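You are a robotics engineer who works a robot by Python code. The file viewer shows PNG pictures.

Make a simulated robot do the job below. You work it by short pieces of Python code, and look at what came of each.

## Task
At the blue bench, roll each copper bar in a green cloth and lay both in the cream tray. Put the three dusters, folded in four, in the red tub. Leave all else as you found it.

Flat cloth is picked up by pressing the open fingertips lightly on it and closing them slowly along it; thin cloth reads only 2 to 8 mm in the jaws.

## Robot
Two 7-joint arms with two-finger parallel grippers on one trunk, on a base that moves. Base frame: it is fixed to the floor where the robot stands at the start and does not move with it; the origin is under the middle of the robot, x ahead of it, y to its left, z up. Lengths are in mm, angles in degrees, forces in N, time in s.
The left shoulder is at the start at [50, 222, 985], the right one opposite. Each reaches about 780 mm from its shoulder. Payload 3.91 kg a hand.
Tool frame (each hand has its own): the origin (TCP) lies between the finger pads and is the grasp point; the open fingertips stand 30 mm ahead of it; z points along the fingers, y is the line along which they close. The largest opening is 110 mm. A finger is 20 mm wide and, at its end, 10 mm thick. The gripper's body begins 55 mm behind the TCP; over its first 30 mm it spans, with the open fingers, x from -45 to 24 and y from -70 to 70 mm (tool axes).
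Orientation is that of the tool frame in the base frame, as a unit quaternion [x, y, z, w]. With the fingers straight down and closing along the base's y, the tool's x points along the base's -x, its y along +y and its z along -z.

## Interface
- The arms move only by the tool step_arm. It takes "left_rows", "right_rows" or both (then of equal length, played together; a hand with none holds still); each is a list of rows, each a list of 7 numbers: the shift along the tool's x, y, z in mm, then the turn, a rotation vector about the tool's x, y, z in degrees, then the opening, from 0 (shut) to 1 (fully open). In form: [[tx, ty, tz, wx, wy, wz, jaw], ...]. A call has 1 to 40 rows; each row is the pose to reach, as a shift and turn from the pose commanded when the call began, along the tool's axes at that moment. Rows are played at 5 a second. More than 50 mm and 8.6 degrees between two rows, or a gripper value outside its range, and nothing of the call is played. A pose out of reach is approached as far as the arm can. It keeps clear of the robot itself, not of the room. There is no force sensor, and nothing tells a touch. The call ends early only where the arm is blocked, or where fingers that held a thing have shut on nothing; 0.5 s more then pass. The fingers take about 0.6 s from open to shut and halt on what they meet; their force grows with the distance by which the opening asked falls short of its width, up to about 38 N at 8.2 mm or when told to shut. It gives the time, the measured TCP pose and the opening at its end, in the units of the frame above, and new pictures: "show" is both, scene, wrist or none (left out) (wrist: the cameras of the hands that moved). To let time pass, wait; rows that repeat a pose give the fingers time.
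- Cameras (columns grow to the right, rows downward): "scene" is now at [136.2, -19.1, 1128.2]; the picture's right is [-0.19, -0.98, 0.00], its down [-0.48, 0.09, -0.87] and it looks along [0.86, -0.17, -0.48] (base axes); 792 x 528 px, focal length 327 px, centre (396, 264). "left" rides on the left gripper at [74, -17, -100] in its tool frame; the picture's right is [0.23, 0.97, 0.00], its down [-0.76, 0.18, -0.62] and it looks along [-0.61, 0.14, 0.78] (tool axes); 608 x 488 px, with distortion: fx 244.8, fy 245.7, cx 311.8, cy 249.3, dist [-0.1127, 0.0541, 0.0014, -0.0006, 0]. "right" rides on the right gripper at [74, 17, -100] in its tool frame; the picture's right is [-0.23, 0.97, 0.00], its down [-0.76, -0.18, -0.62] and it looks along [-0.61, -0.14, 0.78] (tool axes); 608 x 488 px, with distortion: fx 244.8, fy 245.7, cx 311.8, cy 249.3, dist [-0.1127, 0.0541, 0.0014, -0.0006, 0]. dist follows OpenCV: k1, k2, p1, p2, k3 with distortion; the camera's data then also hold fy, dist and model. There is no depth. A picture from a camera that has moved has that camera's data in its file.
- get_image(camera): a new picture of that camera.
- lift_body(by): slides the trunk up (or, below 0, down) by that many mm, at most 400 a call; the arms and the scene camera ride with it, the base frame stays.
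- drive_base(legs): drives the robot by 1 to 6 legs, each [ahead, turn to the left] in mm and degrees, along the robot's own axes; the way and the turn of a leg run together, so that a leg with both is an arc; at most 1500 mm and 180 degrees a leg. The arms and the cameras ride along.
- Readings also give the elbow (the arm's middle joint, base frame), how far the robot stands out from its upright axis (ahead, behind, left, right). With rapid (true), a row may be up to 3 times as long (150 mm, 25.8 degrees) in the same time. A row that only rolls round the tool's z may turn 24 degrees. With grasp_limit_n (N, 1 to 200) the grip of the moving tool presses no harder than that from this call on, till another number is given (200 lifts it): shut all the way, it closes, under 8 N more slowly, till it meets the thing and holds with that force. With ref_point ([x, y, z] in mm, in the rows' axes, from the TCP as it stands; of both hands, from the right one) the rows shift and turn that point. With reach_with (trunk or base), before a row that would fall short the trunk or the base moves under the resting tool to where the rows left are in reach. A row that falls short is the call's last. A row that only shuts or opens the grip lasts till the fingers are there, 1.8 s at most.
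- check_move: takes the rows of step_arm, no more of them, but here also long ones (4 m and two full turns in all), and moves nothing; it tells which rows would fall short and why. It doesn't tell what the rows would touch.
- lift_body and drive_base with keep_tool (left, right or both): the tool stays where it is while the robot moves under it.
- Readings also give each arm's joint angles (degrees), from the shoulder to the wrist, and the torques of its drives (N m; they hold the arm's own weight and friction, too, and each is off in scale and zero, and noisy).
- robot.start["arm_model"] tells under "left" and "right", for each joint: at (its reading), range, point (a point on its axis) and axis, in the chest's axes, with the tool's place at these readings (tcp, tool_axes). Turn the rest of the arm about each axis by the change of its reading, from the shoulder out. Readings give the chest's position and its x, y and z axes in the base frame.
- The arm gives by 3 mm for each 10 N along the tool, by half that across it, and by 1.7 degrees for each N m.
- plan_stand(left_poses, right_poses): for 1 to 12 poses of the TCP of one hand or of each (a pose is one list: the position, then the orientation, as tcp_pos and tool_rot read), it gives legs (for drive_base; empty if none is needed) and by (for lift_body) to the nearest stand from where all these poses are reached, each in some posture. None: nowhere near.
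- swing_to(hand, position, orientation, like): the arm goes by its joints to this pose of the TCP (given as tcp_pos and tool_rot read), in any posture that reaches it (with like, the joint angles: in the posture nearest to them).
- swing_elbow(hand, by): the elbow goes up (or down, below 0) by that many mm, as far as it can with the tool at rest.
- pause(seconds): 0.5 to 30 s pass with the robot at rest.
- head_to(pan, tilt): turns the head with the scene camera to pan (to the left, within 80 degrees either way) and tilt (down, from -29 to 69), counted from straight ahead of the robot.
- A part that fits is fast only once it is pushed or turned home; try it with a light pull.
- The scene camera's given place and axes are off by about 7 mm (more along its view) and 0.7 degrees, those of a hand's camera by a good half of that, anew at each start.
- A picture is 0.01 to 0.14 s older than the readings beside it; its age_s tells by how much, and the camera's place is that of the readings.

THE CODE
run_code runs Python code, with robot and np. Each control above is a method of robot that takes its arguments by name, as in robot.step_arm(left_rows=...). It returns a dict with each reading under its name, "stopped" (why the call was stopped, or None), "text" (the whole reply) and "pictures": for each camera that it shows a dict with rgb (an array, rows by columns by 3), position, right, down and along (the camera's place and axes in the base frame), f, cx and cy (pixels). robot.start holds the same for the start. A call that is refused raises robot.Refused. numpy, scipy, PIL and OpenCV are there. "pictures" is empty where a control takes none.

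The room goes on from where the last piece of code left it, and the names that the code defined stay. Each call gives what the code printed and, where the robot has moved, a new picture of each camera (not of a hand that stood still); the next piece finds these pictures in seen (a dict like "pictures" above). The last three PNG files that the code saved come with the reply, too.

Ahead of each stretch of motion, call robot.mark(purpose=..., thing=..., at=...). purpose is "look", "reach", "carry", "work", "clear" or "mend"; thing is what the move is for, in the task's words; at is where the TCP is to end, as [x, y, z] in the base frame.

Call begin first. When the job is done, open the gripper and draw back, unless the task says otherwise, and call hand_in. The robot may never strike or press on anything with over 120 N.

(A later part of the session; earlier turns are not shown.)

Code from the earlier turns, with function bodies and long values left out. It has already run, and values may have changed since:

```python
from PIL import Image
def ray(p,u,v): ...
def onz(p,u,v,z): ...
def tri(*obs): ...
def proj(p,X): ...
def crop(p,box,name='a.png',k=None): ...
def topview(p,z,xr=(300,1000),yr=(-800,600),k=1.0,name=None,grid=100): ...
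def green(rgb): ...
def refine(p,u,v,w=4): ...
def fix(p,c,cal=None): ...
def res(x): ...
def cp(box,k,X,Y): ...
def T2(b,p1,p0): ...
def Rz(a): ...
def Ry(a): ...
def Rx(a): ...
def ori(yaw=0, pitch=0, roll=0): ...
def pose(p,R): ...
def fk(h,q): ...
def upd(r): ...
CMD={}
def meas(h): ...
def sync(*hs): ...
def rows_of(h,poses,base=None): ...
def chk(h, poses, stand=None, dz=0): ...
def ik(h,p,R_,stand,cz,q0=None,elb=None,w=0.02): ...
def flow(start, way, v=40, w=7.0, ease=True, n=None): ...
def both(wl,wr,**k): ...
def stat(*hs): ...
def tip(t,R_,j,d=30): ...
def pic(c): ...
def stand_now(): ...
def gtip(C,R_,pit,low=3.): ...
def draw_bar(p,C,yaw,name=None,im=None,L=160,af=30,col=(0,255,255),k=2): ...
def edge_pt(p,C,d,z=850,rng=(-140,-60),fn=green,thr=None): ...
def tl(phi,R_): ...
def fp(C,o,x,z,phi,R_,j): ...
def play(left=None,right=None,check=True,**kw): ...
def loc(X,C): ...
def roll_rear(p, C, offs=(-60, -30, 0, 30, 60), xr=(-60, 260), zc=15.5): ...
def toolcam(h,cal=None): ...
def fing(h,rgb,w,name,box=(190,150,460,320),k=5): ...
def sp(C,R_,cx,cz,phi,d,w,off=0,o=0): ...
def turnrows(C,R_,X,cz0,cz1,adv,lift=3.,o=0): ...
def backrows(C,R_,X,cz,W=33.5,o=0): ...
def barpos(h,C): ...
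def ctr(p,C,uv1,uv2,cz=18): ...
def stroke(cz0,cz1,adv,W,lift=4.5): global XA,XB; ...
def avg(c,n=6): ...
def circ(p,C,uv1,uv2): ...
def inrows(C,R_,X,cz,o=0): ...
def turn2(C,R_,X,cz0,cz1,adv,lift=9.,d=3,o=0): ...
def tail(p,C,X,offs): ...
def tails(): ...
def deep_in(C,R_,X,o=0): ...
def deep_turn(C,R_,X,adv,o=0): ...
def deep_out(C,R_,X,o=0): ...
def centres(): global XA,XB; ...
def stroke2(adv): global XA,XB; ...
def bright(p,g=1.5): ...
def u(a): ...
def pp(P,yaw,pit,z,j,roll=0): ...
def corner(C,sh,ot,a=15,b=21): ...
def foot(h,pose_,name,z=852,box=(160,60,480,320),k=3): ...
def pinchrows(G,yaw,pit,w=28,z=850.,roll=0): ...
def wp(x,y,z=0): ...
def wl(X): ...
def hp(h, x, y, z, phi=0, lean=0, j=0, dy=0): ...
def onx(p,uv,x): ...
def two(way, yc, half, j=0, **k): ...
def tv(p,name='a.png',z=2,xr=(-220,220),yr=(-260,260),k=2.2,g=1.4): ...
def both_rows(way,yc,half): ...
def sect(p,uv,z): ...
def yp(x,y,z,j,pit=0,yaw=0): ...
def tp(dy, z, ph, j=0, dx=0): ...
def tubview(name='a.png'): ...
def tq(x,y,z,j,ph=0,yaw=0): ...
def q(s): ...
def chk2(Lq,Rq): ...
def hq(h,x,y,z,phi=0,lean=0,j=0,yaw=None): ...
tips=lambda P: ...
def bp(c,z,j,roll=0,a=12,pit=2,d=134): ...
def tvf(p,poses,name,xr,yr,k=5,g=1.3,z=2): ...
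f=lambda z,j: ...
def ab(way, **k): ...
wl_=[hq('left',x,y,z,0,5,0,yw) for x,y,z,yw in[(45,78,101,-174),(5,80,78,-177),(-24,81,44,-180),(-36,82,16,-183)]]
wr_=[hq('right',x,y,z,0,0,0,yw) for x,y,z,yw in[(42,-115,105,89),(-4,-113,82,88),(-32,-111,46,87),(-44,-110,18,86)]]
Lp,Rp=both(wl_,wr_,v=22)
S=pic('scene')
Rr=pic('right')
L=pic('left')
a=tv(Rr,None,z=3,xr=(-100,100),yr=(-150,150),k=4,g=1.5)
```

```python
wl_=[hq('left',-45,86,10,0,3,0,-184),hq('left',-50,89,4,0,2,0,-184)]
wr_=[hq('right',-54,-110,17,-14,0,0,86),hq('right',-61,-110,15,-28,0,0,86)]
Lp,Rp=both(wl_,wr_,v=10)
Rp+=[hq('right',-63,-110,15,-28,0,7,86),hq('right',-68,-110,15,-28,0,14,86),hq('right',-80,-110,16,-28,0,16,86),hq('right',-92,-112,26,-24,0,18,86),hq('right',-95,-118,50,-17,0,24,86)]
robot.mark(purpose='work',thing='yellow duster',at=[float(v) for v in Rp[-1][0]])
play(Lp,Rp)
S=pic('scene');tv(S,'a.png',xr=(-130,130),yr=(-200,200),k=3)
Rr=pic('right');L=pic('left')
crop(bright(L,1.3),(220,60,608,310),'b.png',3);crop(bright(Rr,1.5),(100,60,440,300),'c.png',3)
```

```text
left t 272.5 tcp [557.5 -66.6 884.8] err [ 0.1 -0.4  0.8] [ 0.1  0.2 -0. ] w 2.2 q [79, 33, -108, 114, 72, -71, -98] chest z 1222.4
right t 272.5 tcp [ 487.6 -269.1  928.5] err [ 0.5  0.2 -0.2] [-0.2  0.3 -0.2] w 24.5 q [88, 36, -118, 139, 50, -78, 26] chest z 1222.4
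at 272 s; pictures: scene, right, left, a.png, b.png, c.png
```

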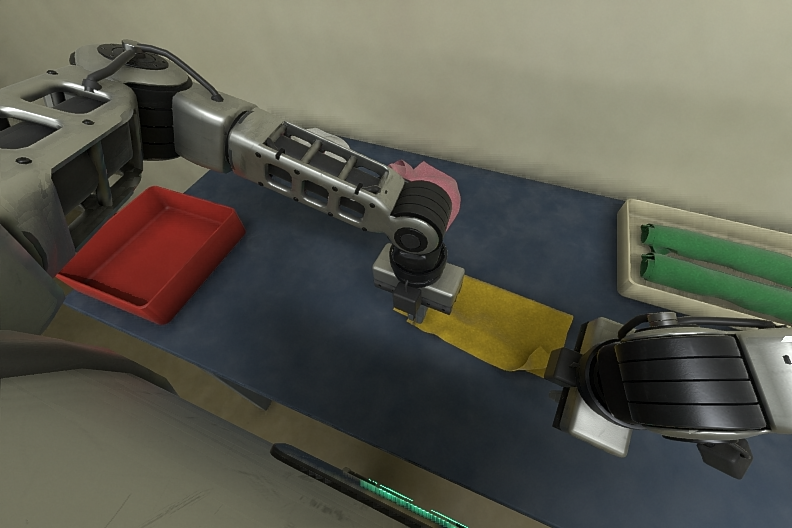

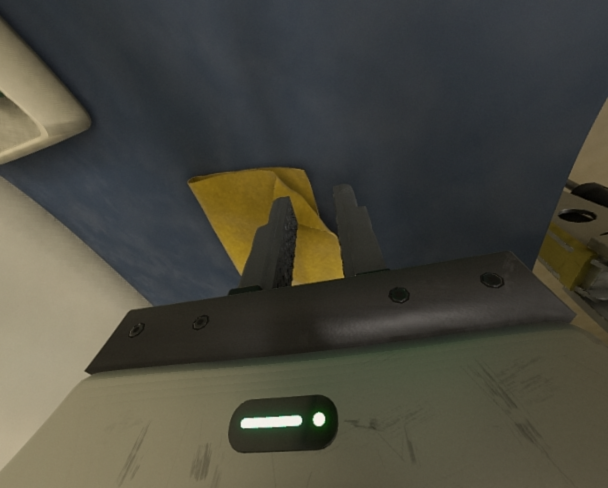

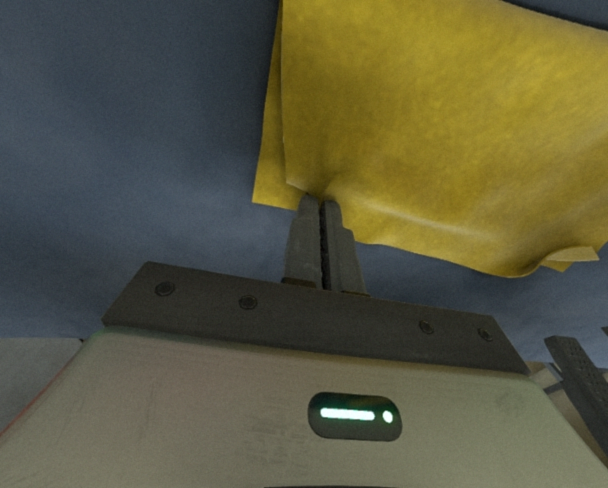

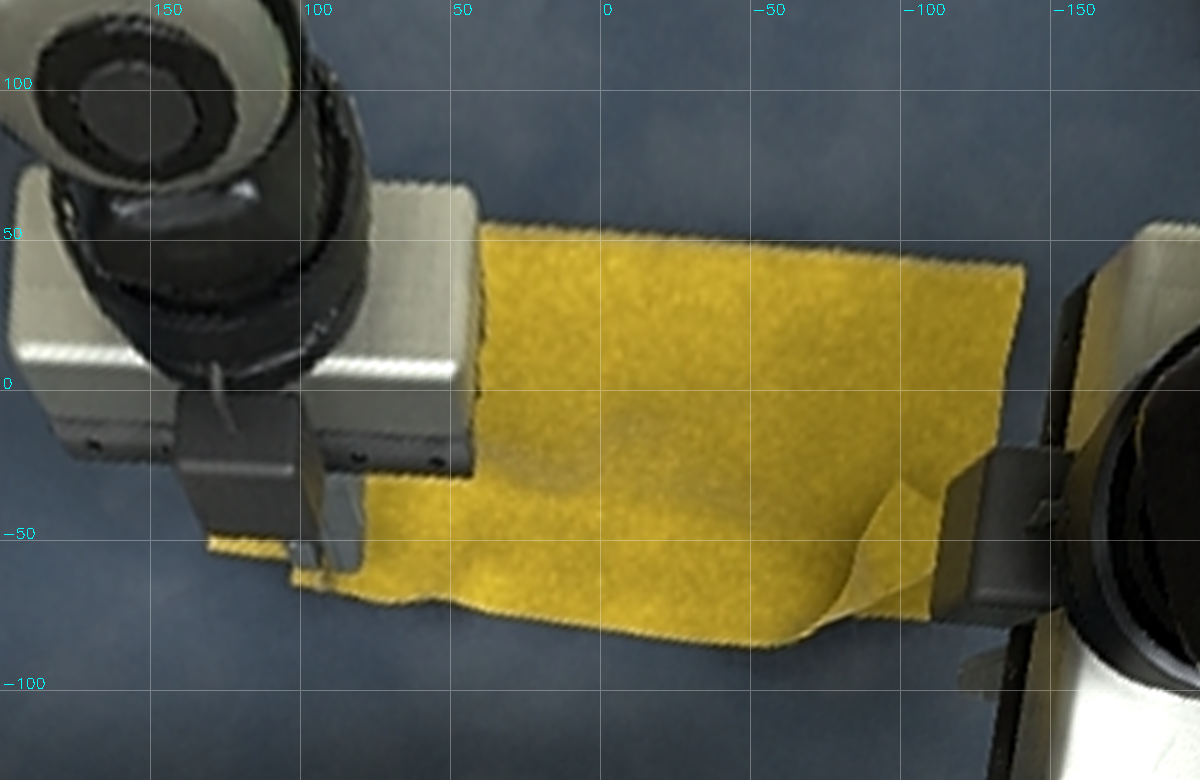

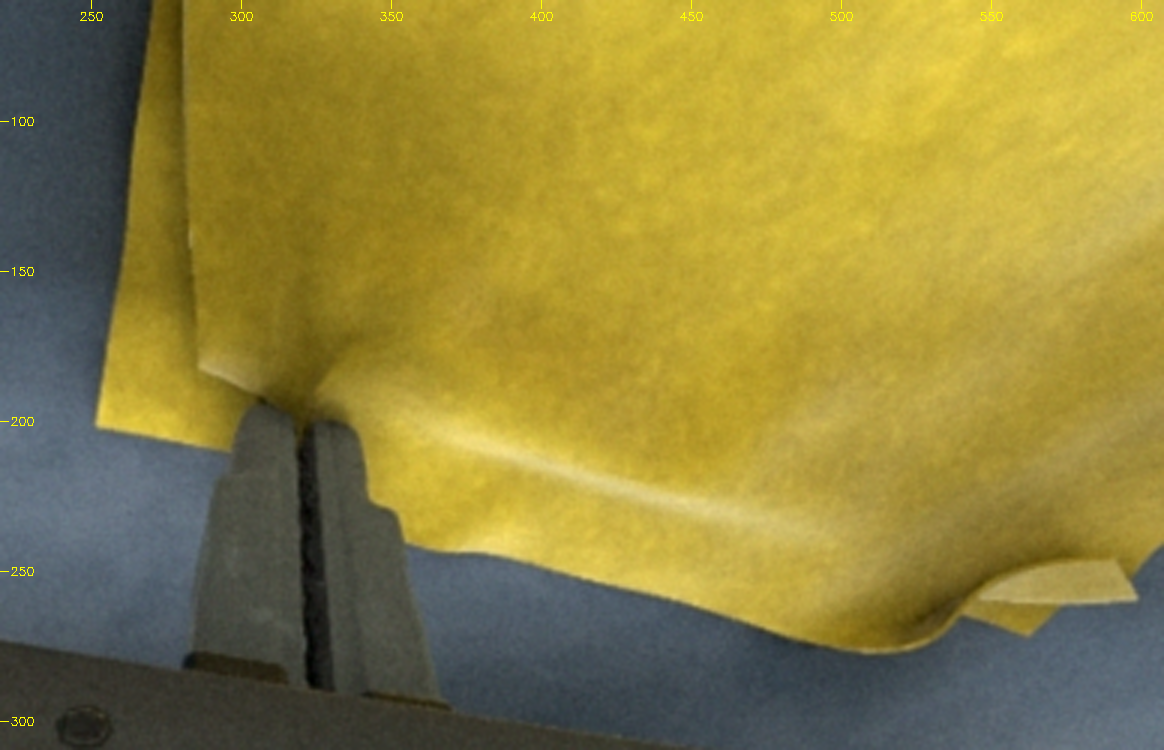

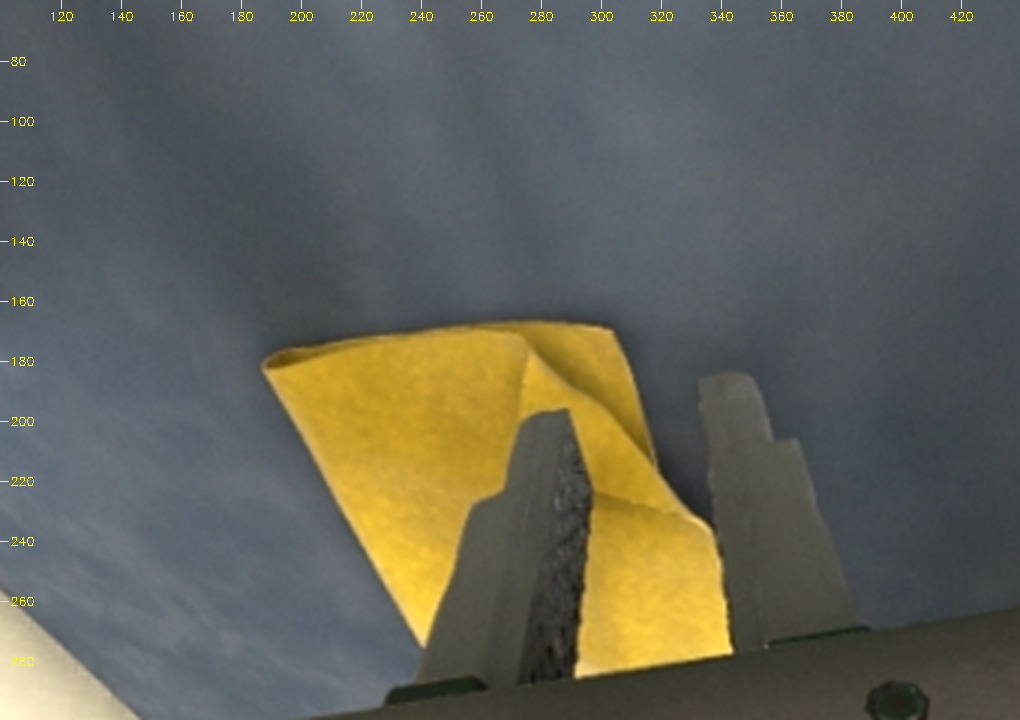

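```python
c=proj(S,wp(-32,-100,2))[0];print(c)
X,e=tri((S,c[0],c[1]),(L,591,246));print(wl(X),e)
crop(bright(S,1.4),(490,320,580,390),'a.png',12)
print(proj(Rr,X))
```

```text
[540.2 347.1]
[-39.3 -96.6  19.3] [2.0, 2.0]
[[268.8 215.9]]
at 272 s; pictures: a.png
```

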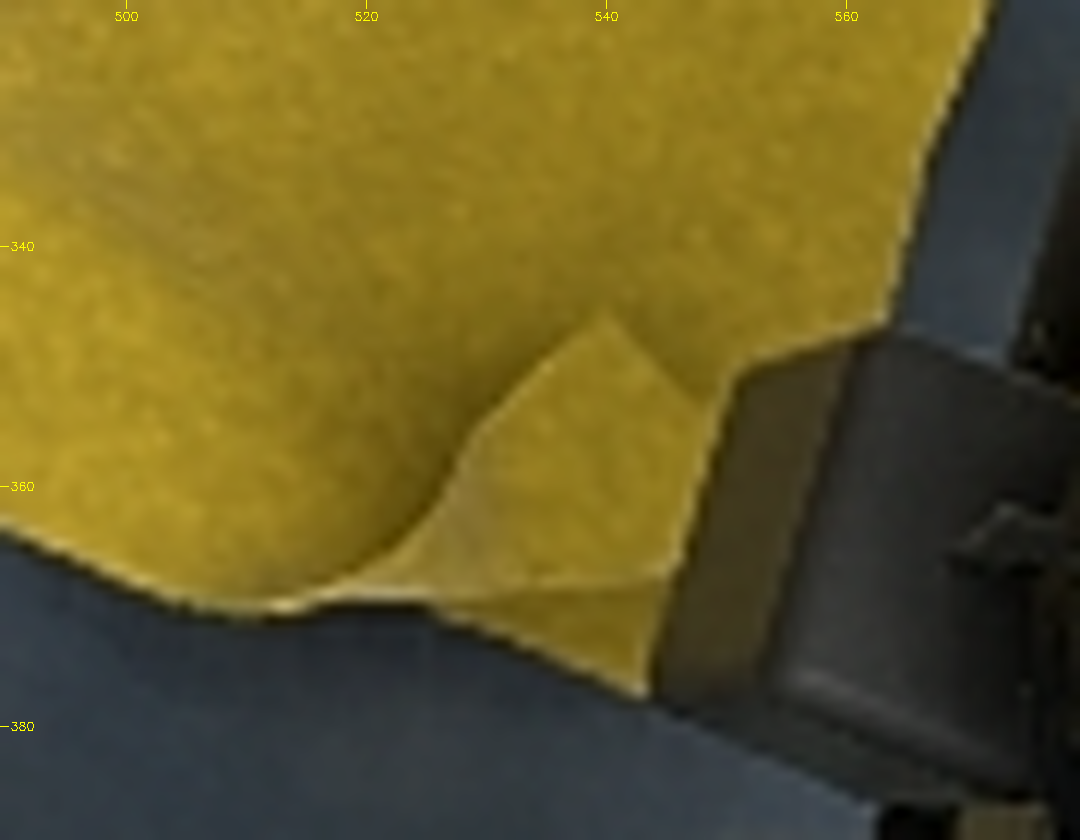

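```python
wr_=[hq('right',-55,-100,52,-10,0,8,92),hq('right',-14,-80,32,-2,0,0,100),hq('right',-14,-80,9,0,0,0,104),hq('right',-40,-96,7,0,0,0,106),hq('right',-70,-114,5,0,0,0,106),hq('right',-98,-132,4.5,0,0,0,106),hq('right',-104,-150,35,0,0,0,104)]
Rp=flow(CMD['right'],wr_,v=17)
robot.mark(purpose='mend',thing='yellow duster',at=[float(v) for v in Rp[-1][0]])
play(right=Rp)
S=pic('scene');tv(S,'a.png',xr=(-130,130),yr=(-200,200),k=3)
Rr=pic('right');L=pic('left')
crop(bright(L,1.3),(220,60,608,310),'b.png',3);crop(bright(Rr,1.5),(100,60,440,300),'c.png',3)
```

```text
right t 276.5 tcp [ 485.2 -300.3  915.2] err [0.9 0.9 0.2] [-0.   0.3  0. ] w 0.0 q [92, 43, -120, 131, 72, -68, -13] chest z 1222.7
at 276 s; pictures: scene, right, a.png, b.png, c.png
```

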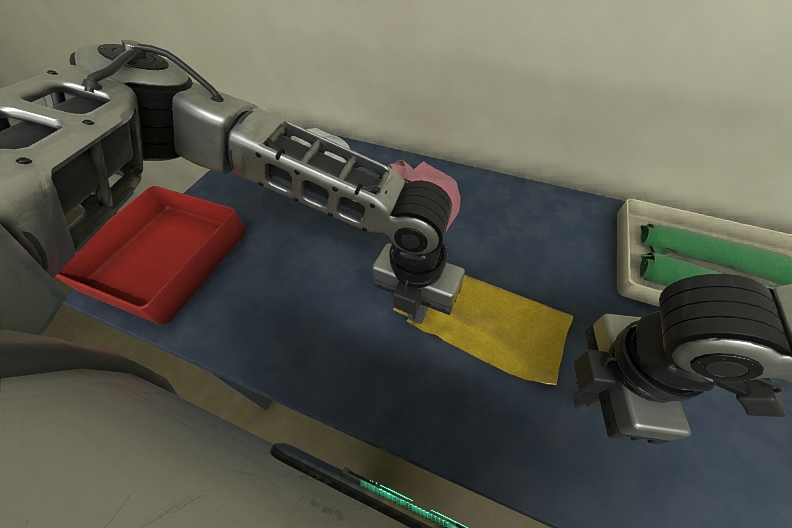

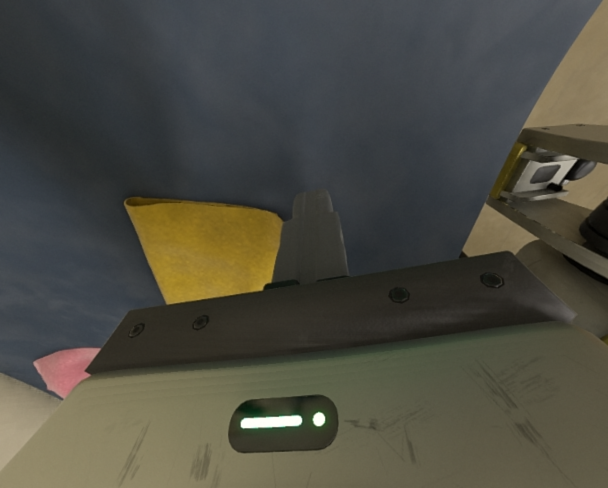

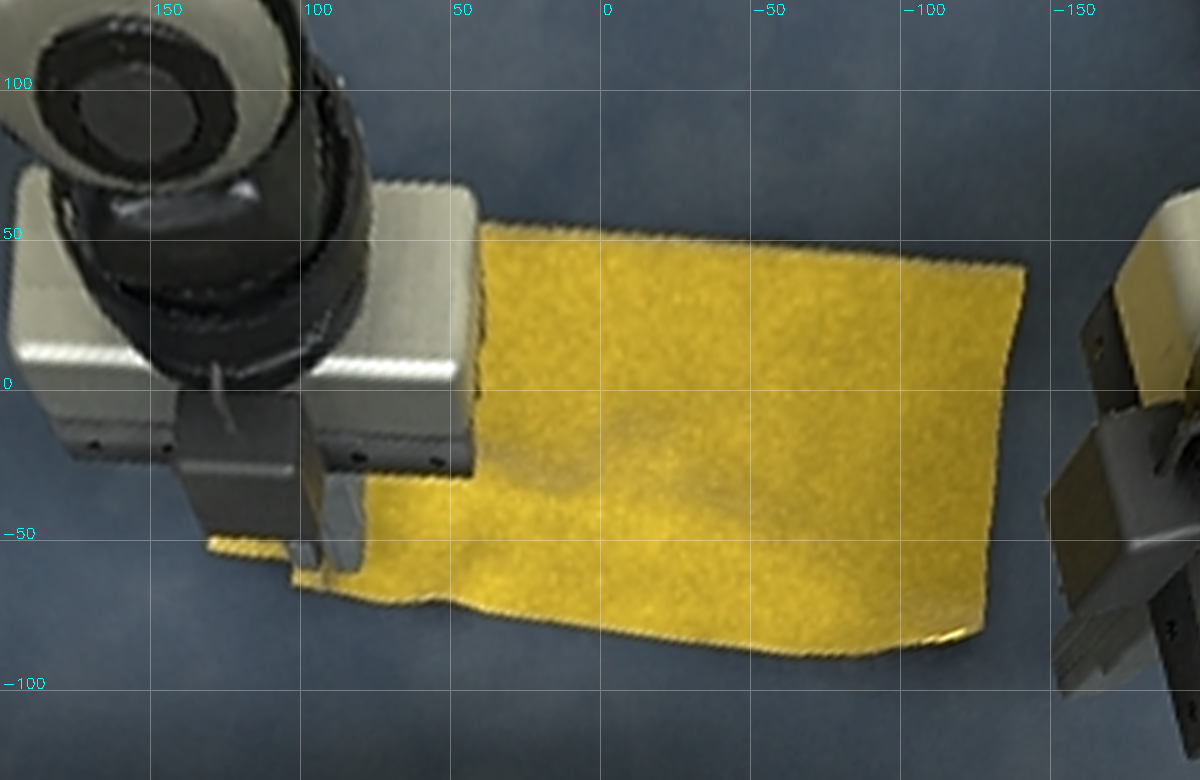

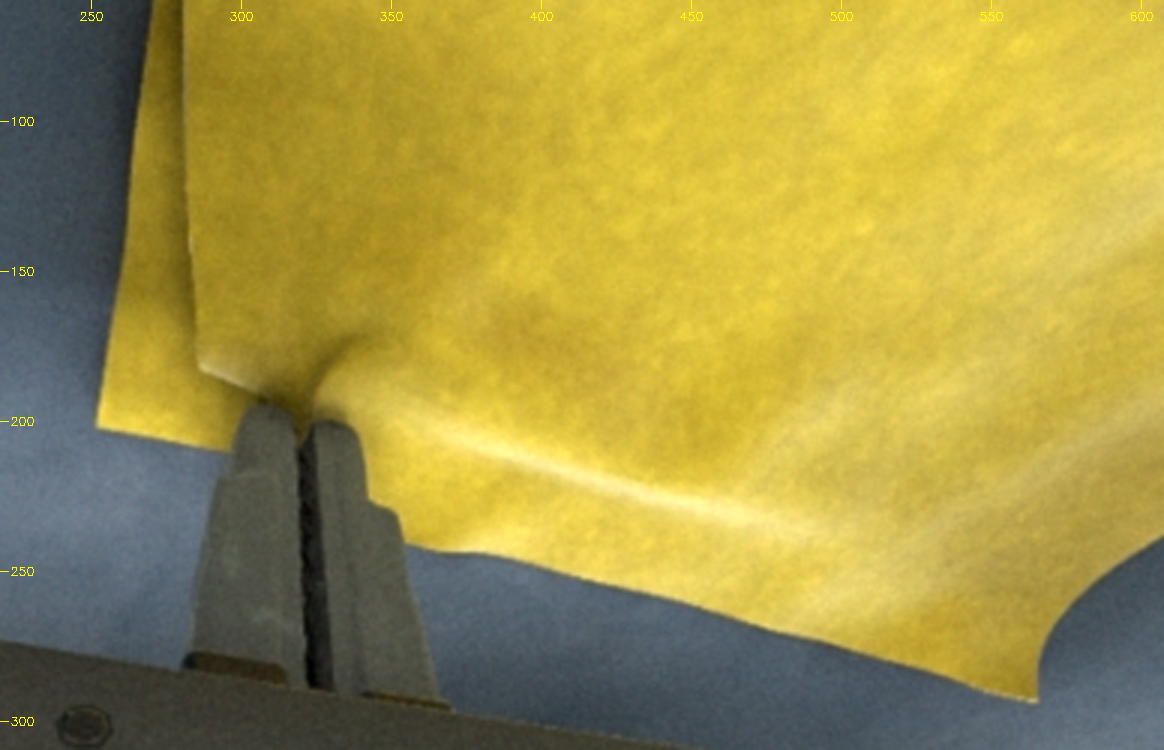

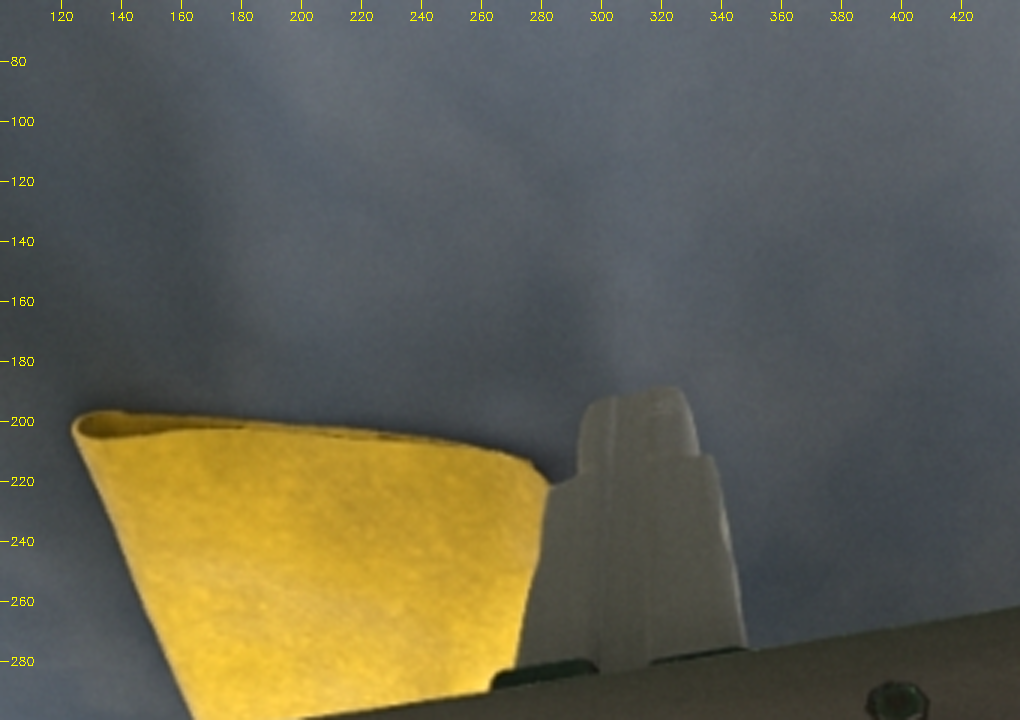

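```python
Lp=[hq('left',-50,91,4,0,2,8,-184),hq('left',-50,96,4,0,2,16,-184),hq('left',-49,106,4.5,0,2,20,-184),hq('left',-48,114,12,0,2,22,-184)]
Lp+=flow(Lp[-1],[hq('left',-40,100,36,0,1,28,-184),hq('left',-12,-4,45,0,0,34,-184)],v=34)
Rp=flow(CMD['right'],[hq('right',-20,-240,75,0,0,28,90)],v=25)
robot.mark(purpose='reach',thing='yellow duster',at=[float(v) for v in hq('left',-12,-4,0)[0]])
play(Lp,Rp)
S=pic('scene');L=pic('left');Rr=pic('right')
tv(S,'a.png',xr=(-130,130),yr=(-200,200),k=3)
tvf(L,[hq('left',-12,-4,0,0,0,34,-184)],'b.png',(-130,130),(-200,200),k=3,g=1.2);
```

```text
left t 279.3 tcp [ 587.8 -164.   925.1] err [ 0.1 -1.   0.1] [0.2 0.1 0.1] w 34.2 q [82, 14, -102, 97, 81, -78, -98] chest z 1224.4
right t 279.3 tcp [ 560.8 -397.4  955.1] err [-0.   0.2  0.1] [ 0.2 -0.  -0. ] w 27.0 q [99, 58, -117, 118, 85, -70, -30] chest z 1224.4
at 279 s; pictures: scene, right, left, a.png, b.png
```

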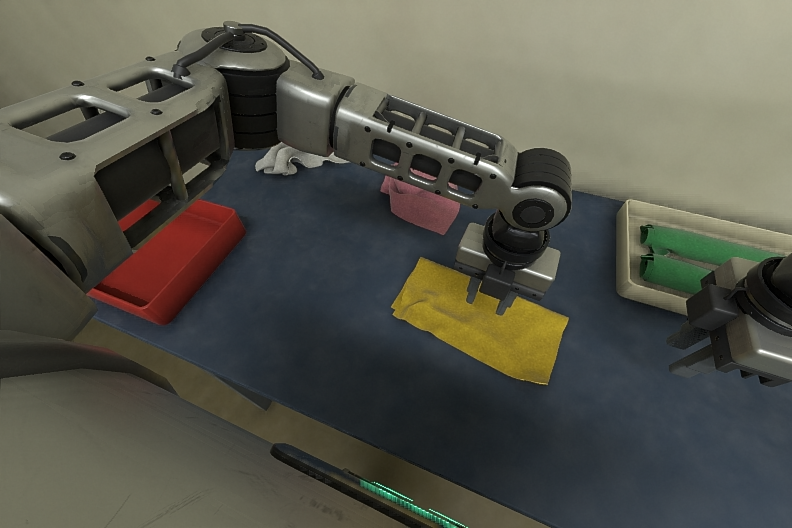

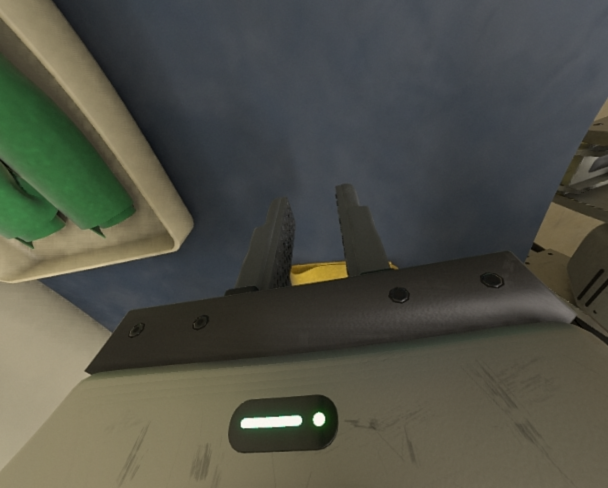

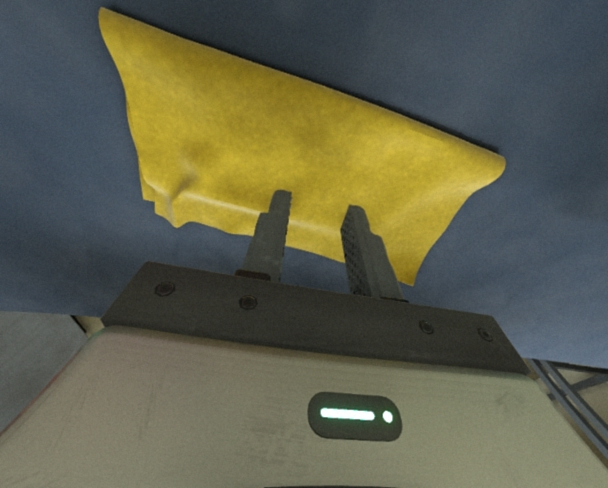

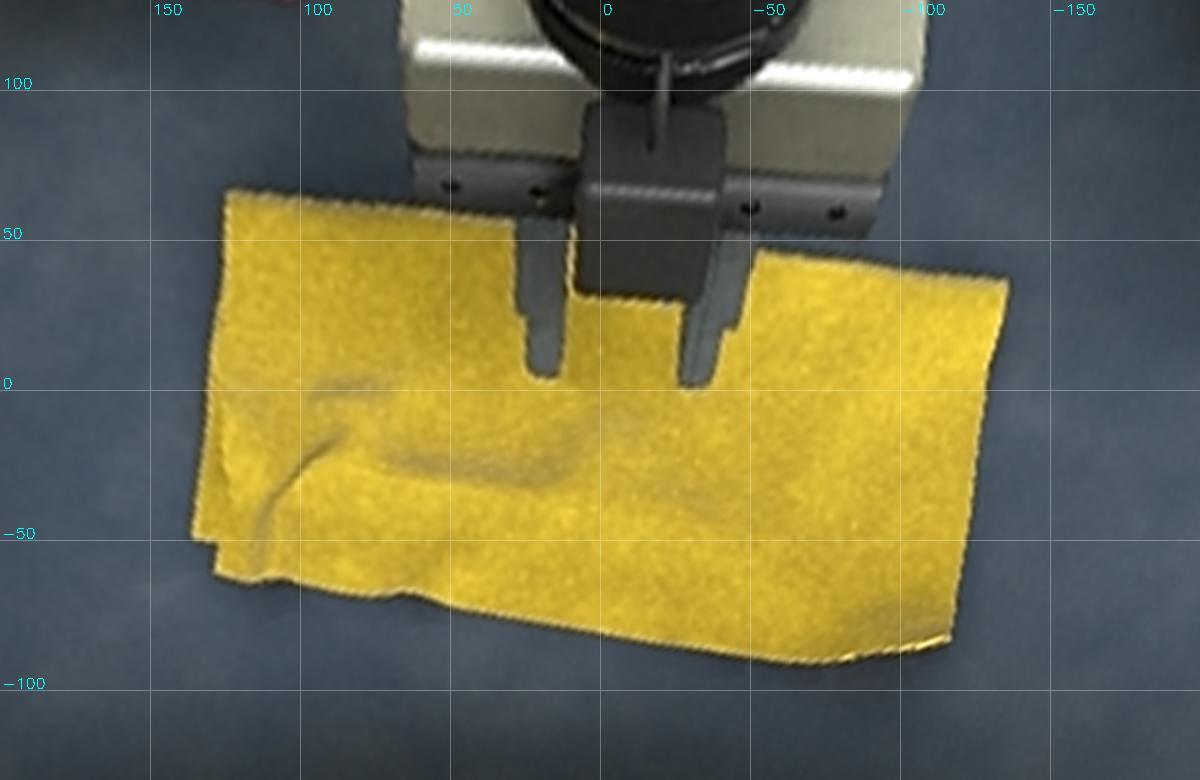

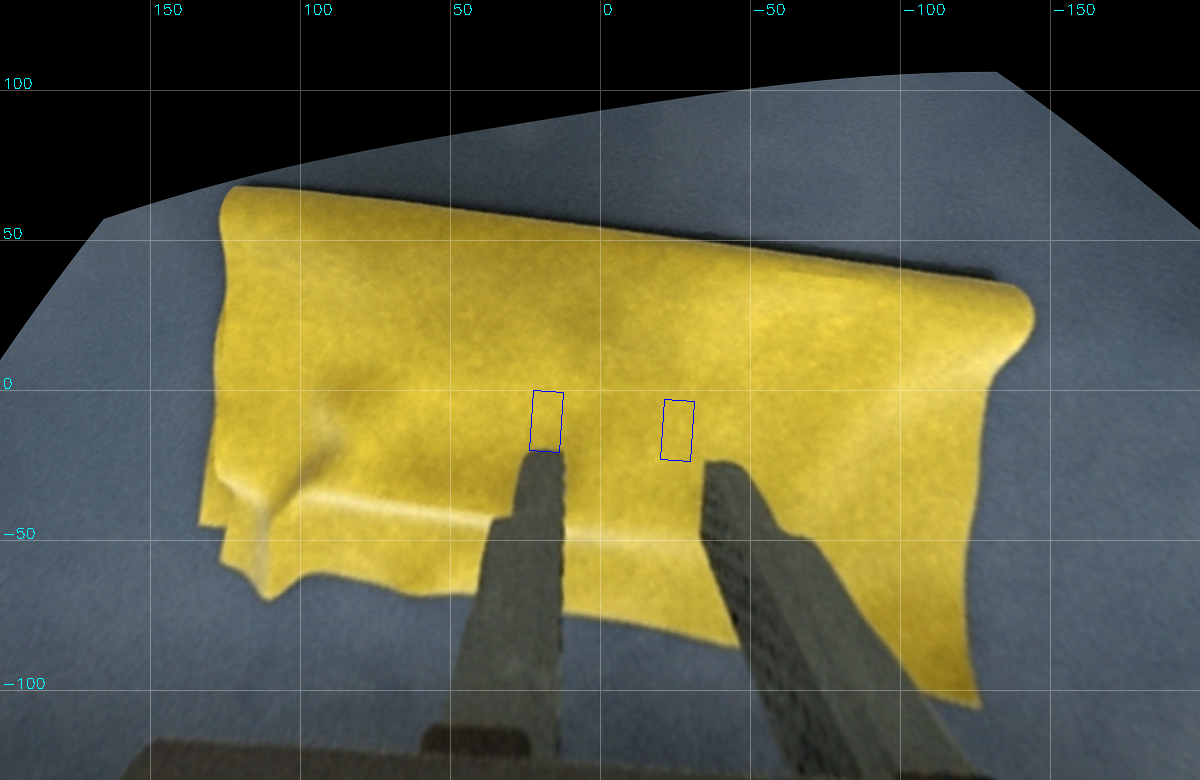

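```python
f=lambda z,j:hq('left',-8,1.5,z,0,0,j,-186.6)
Lp=[f(28,34),f(12,34),f(4,34),f(0,34),f(-1,34)]+[f(-1,j) for j in(30,26,22,18,14,10,5,0,0)]
play(Lp)
L=pic('left');S=pic('scene')
tv(L,'a.png',xr=(-130,130),yr=(-200,200),k=3,g=1.2);tv(S,'b.png',xr=(-130,130),yr=(-200,200),k=3);
```

```text
left t 283.5 tcp [ 592.6 -159.2  882.1] err [ 0.5 -1.3  3.1] [ 0.2 -0.1 -0.2] w 2.2 q [79, 13, -106, 93, 78, -73, -103] chest z 1222.7
at 284 s; pictures: scene, left, a.png, b.png
```

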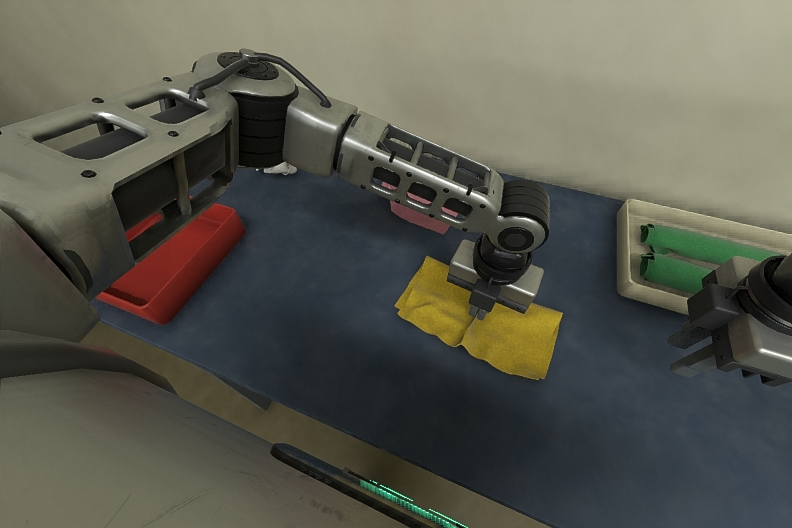

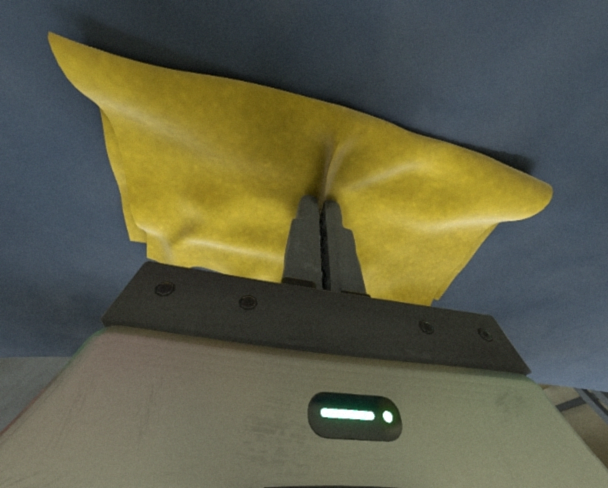

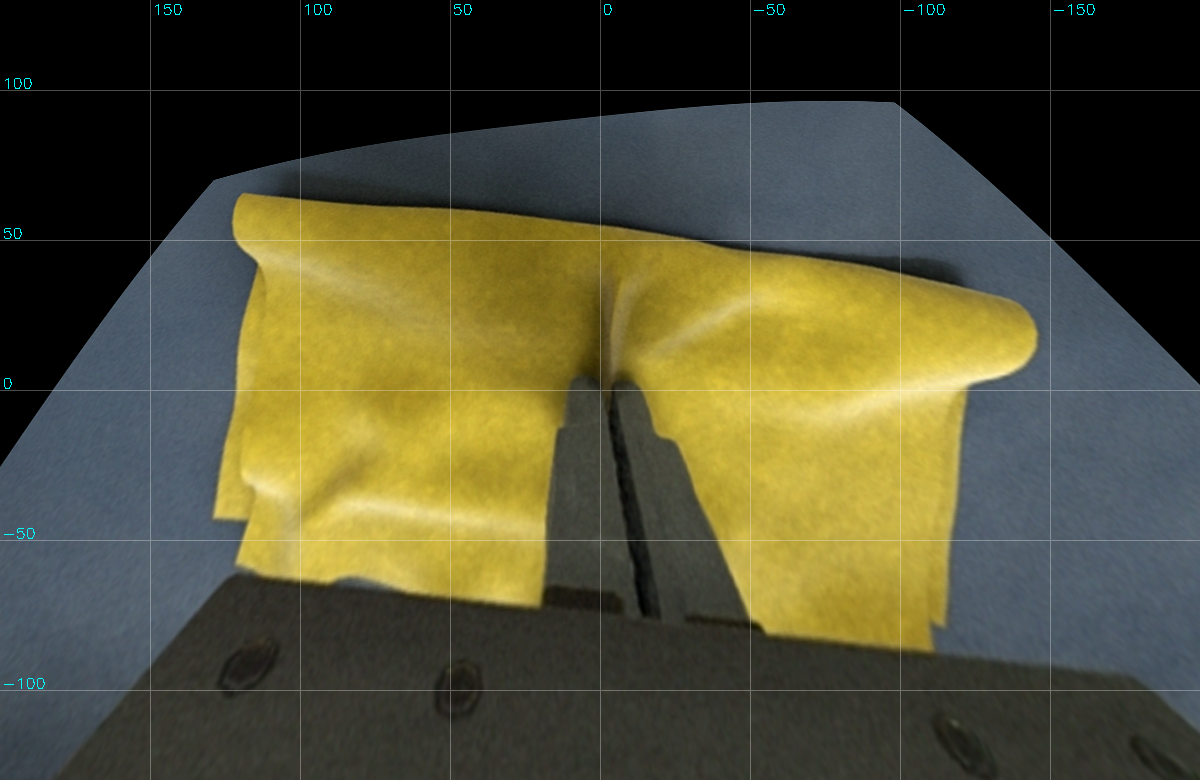

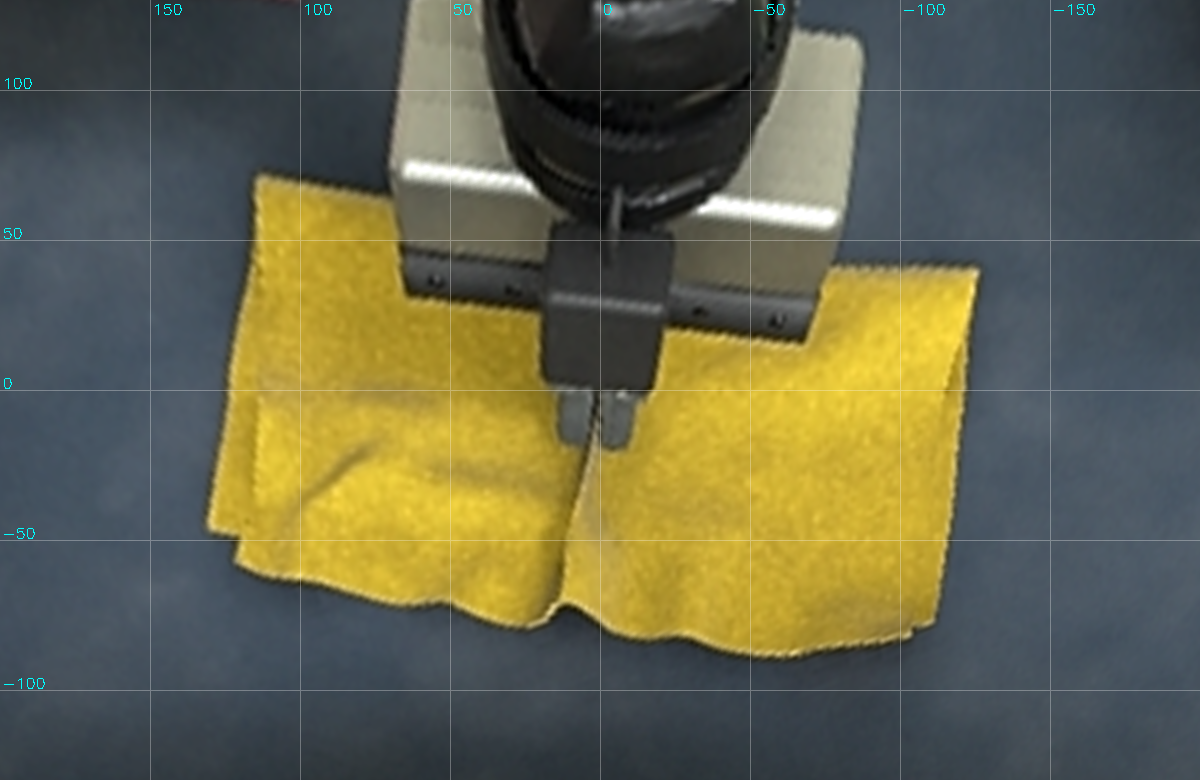

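```python
robot.mark(purpose='work',thing='yellow duster',at=[float(v) for v in f(28,0)[0]])
play([f(6,0),f(15,0),f(24,0),f(28,0)])
L=pic('left');S=pic('scene');Rr=pic('right')
tv(L,'a.png',xr=(-130,130),yr=(-200,200),k=3,g=1.2);crop(bright(S,1.4),(385,240,585,400),'b.png',6)
```

```text
left t 284.8 tcp [ 592.3 -158.3  908.6] err [ 0.2 -0.4  0.6] [ 0.5  0.1 -0.1] w 2.2 q [82, 14, -104, 96, 80, -76, -102] chest z 1222.7
at 285 s; pictures: scene, left, a.png, b.png
```

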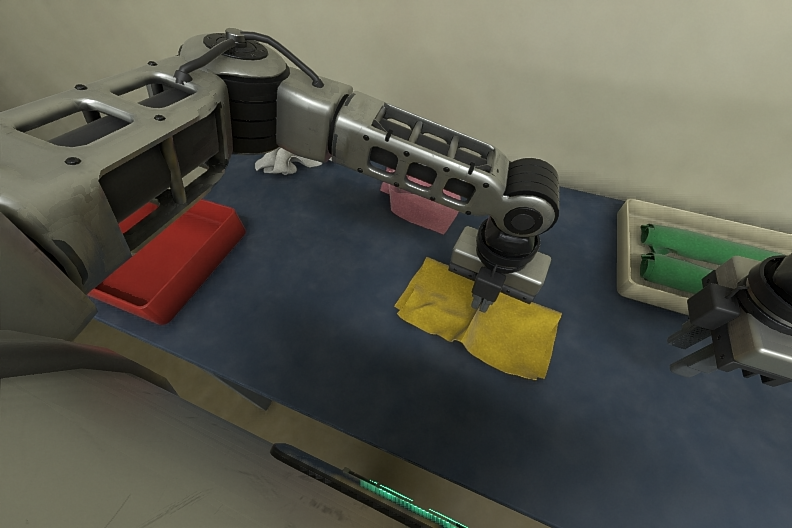

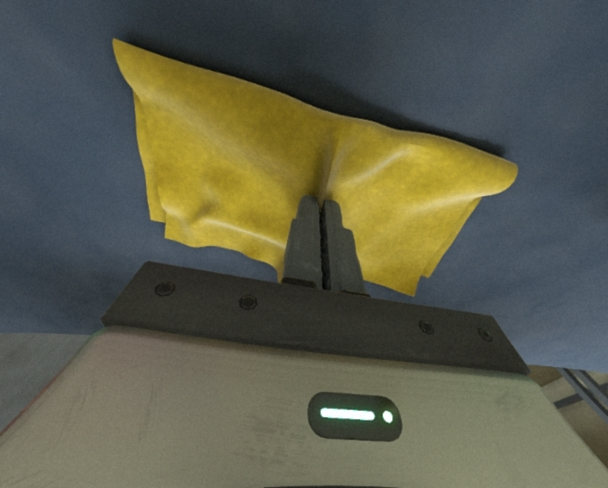

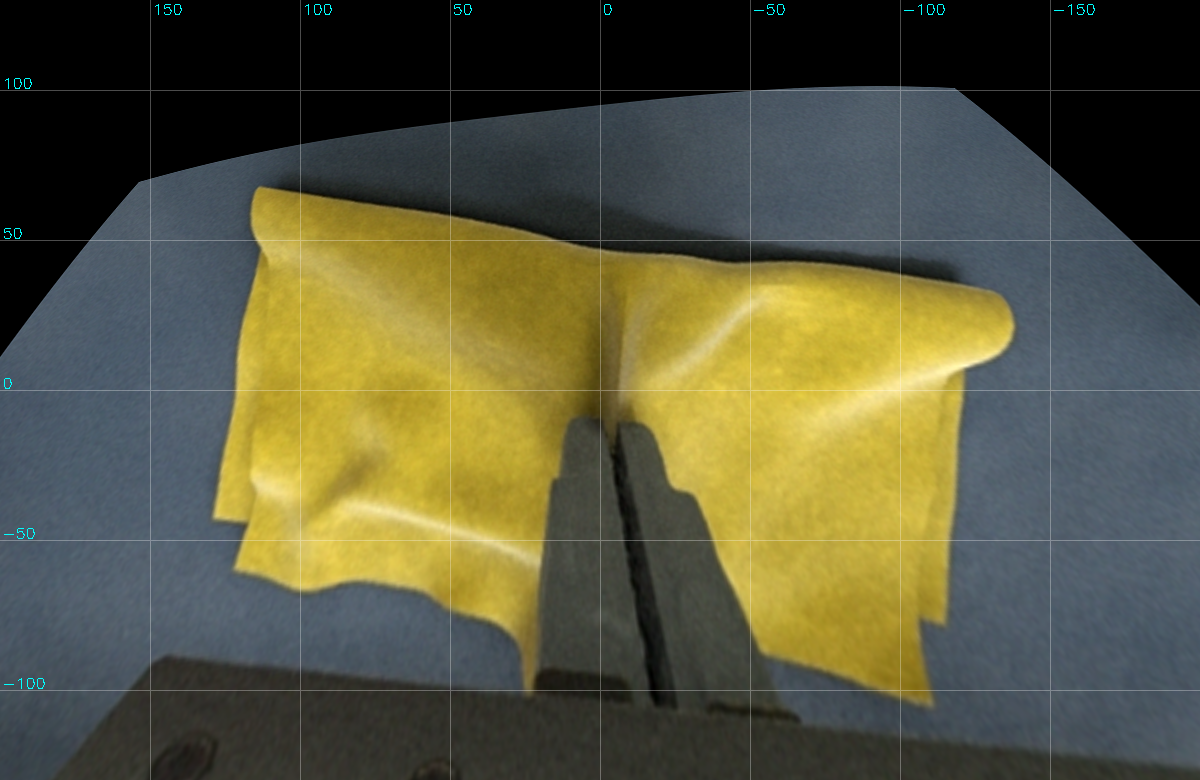

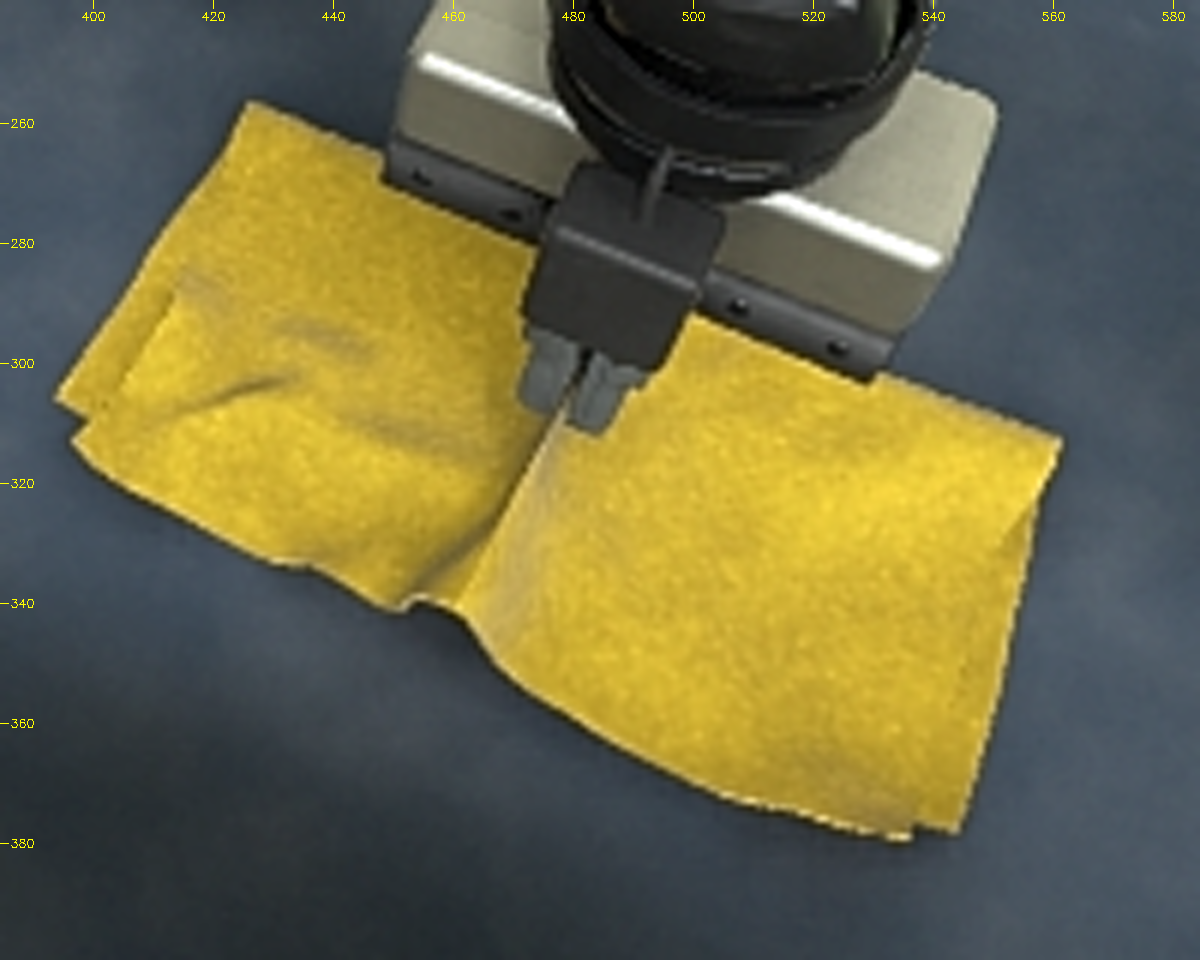

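```python
play([f(38,0),f(50,0),f(56,0)])
L=pic('left');S=pic('scene');Rr=pic('right')
tv(L,'a.png',xr=(-130,130),yr=(-200,200),k=3,g=1.2);crop(bright(S,1.4),(385,240,585,400),'b.png',6)
```

```text
left t 285.7 tcp [ 592.2 -158.3  936.5] err [ 0.1 -0.4  0.5] [ 0.5  0.1 -0.1] w 2.2 q [84, 15, -101, 98, 82, -78, -102] chest z 1222.7
at 286 s; pictures: scene, left, a.png, b.png
```

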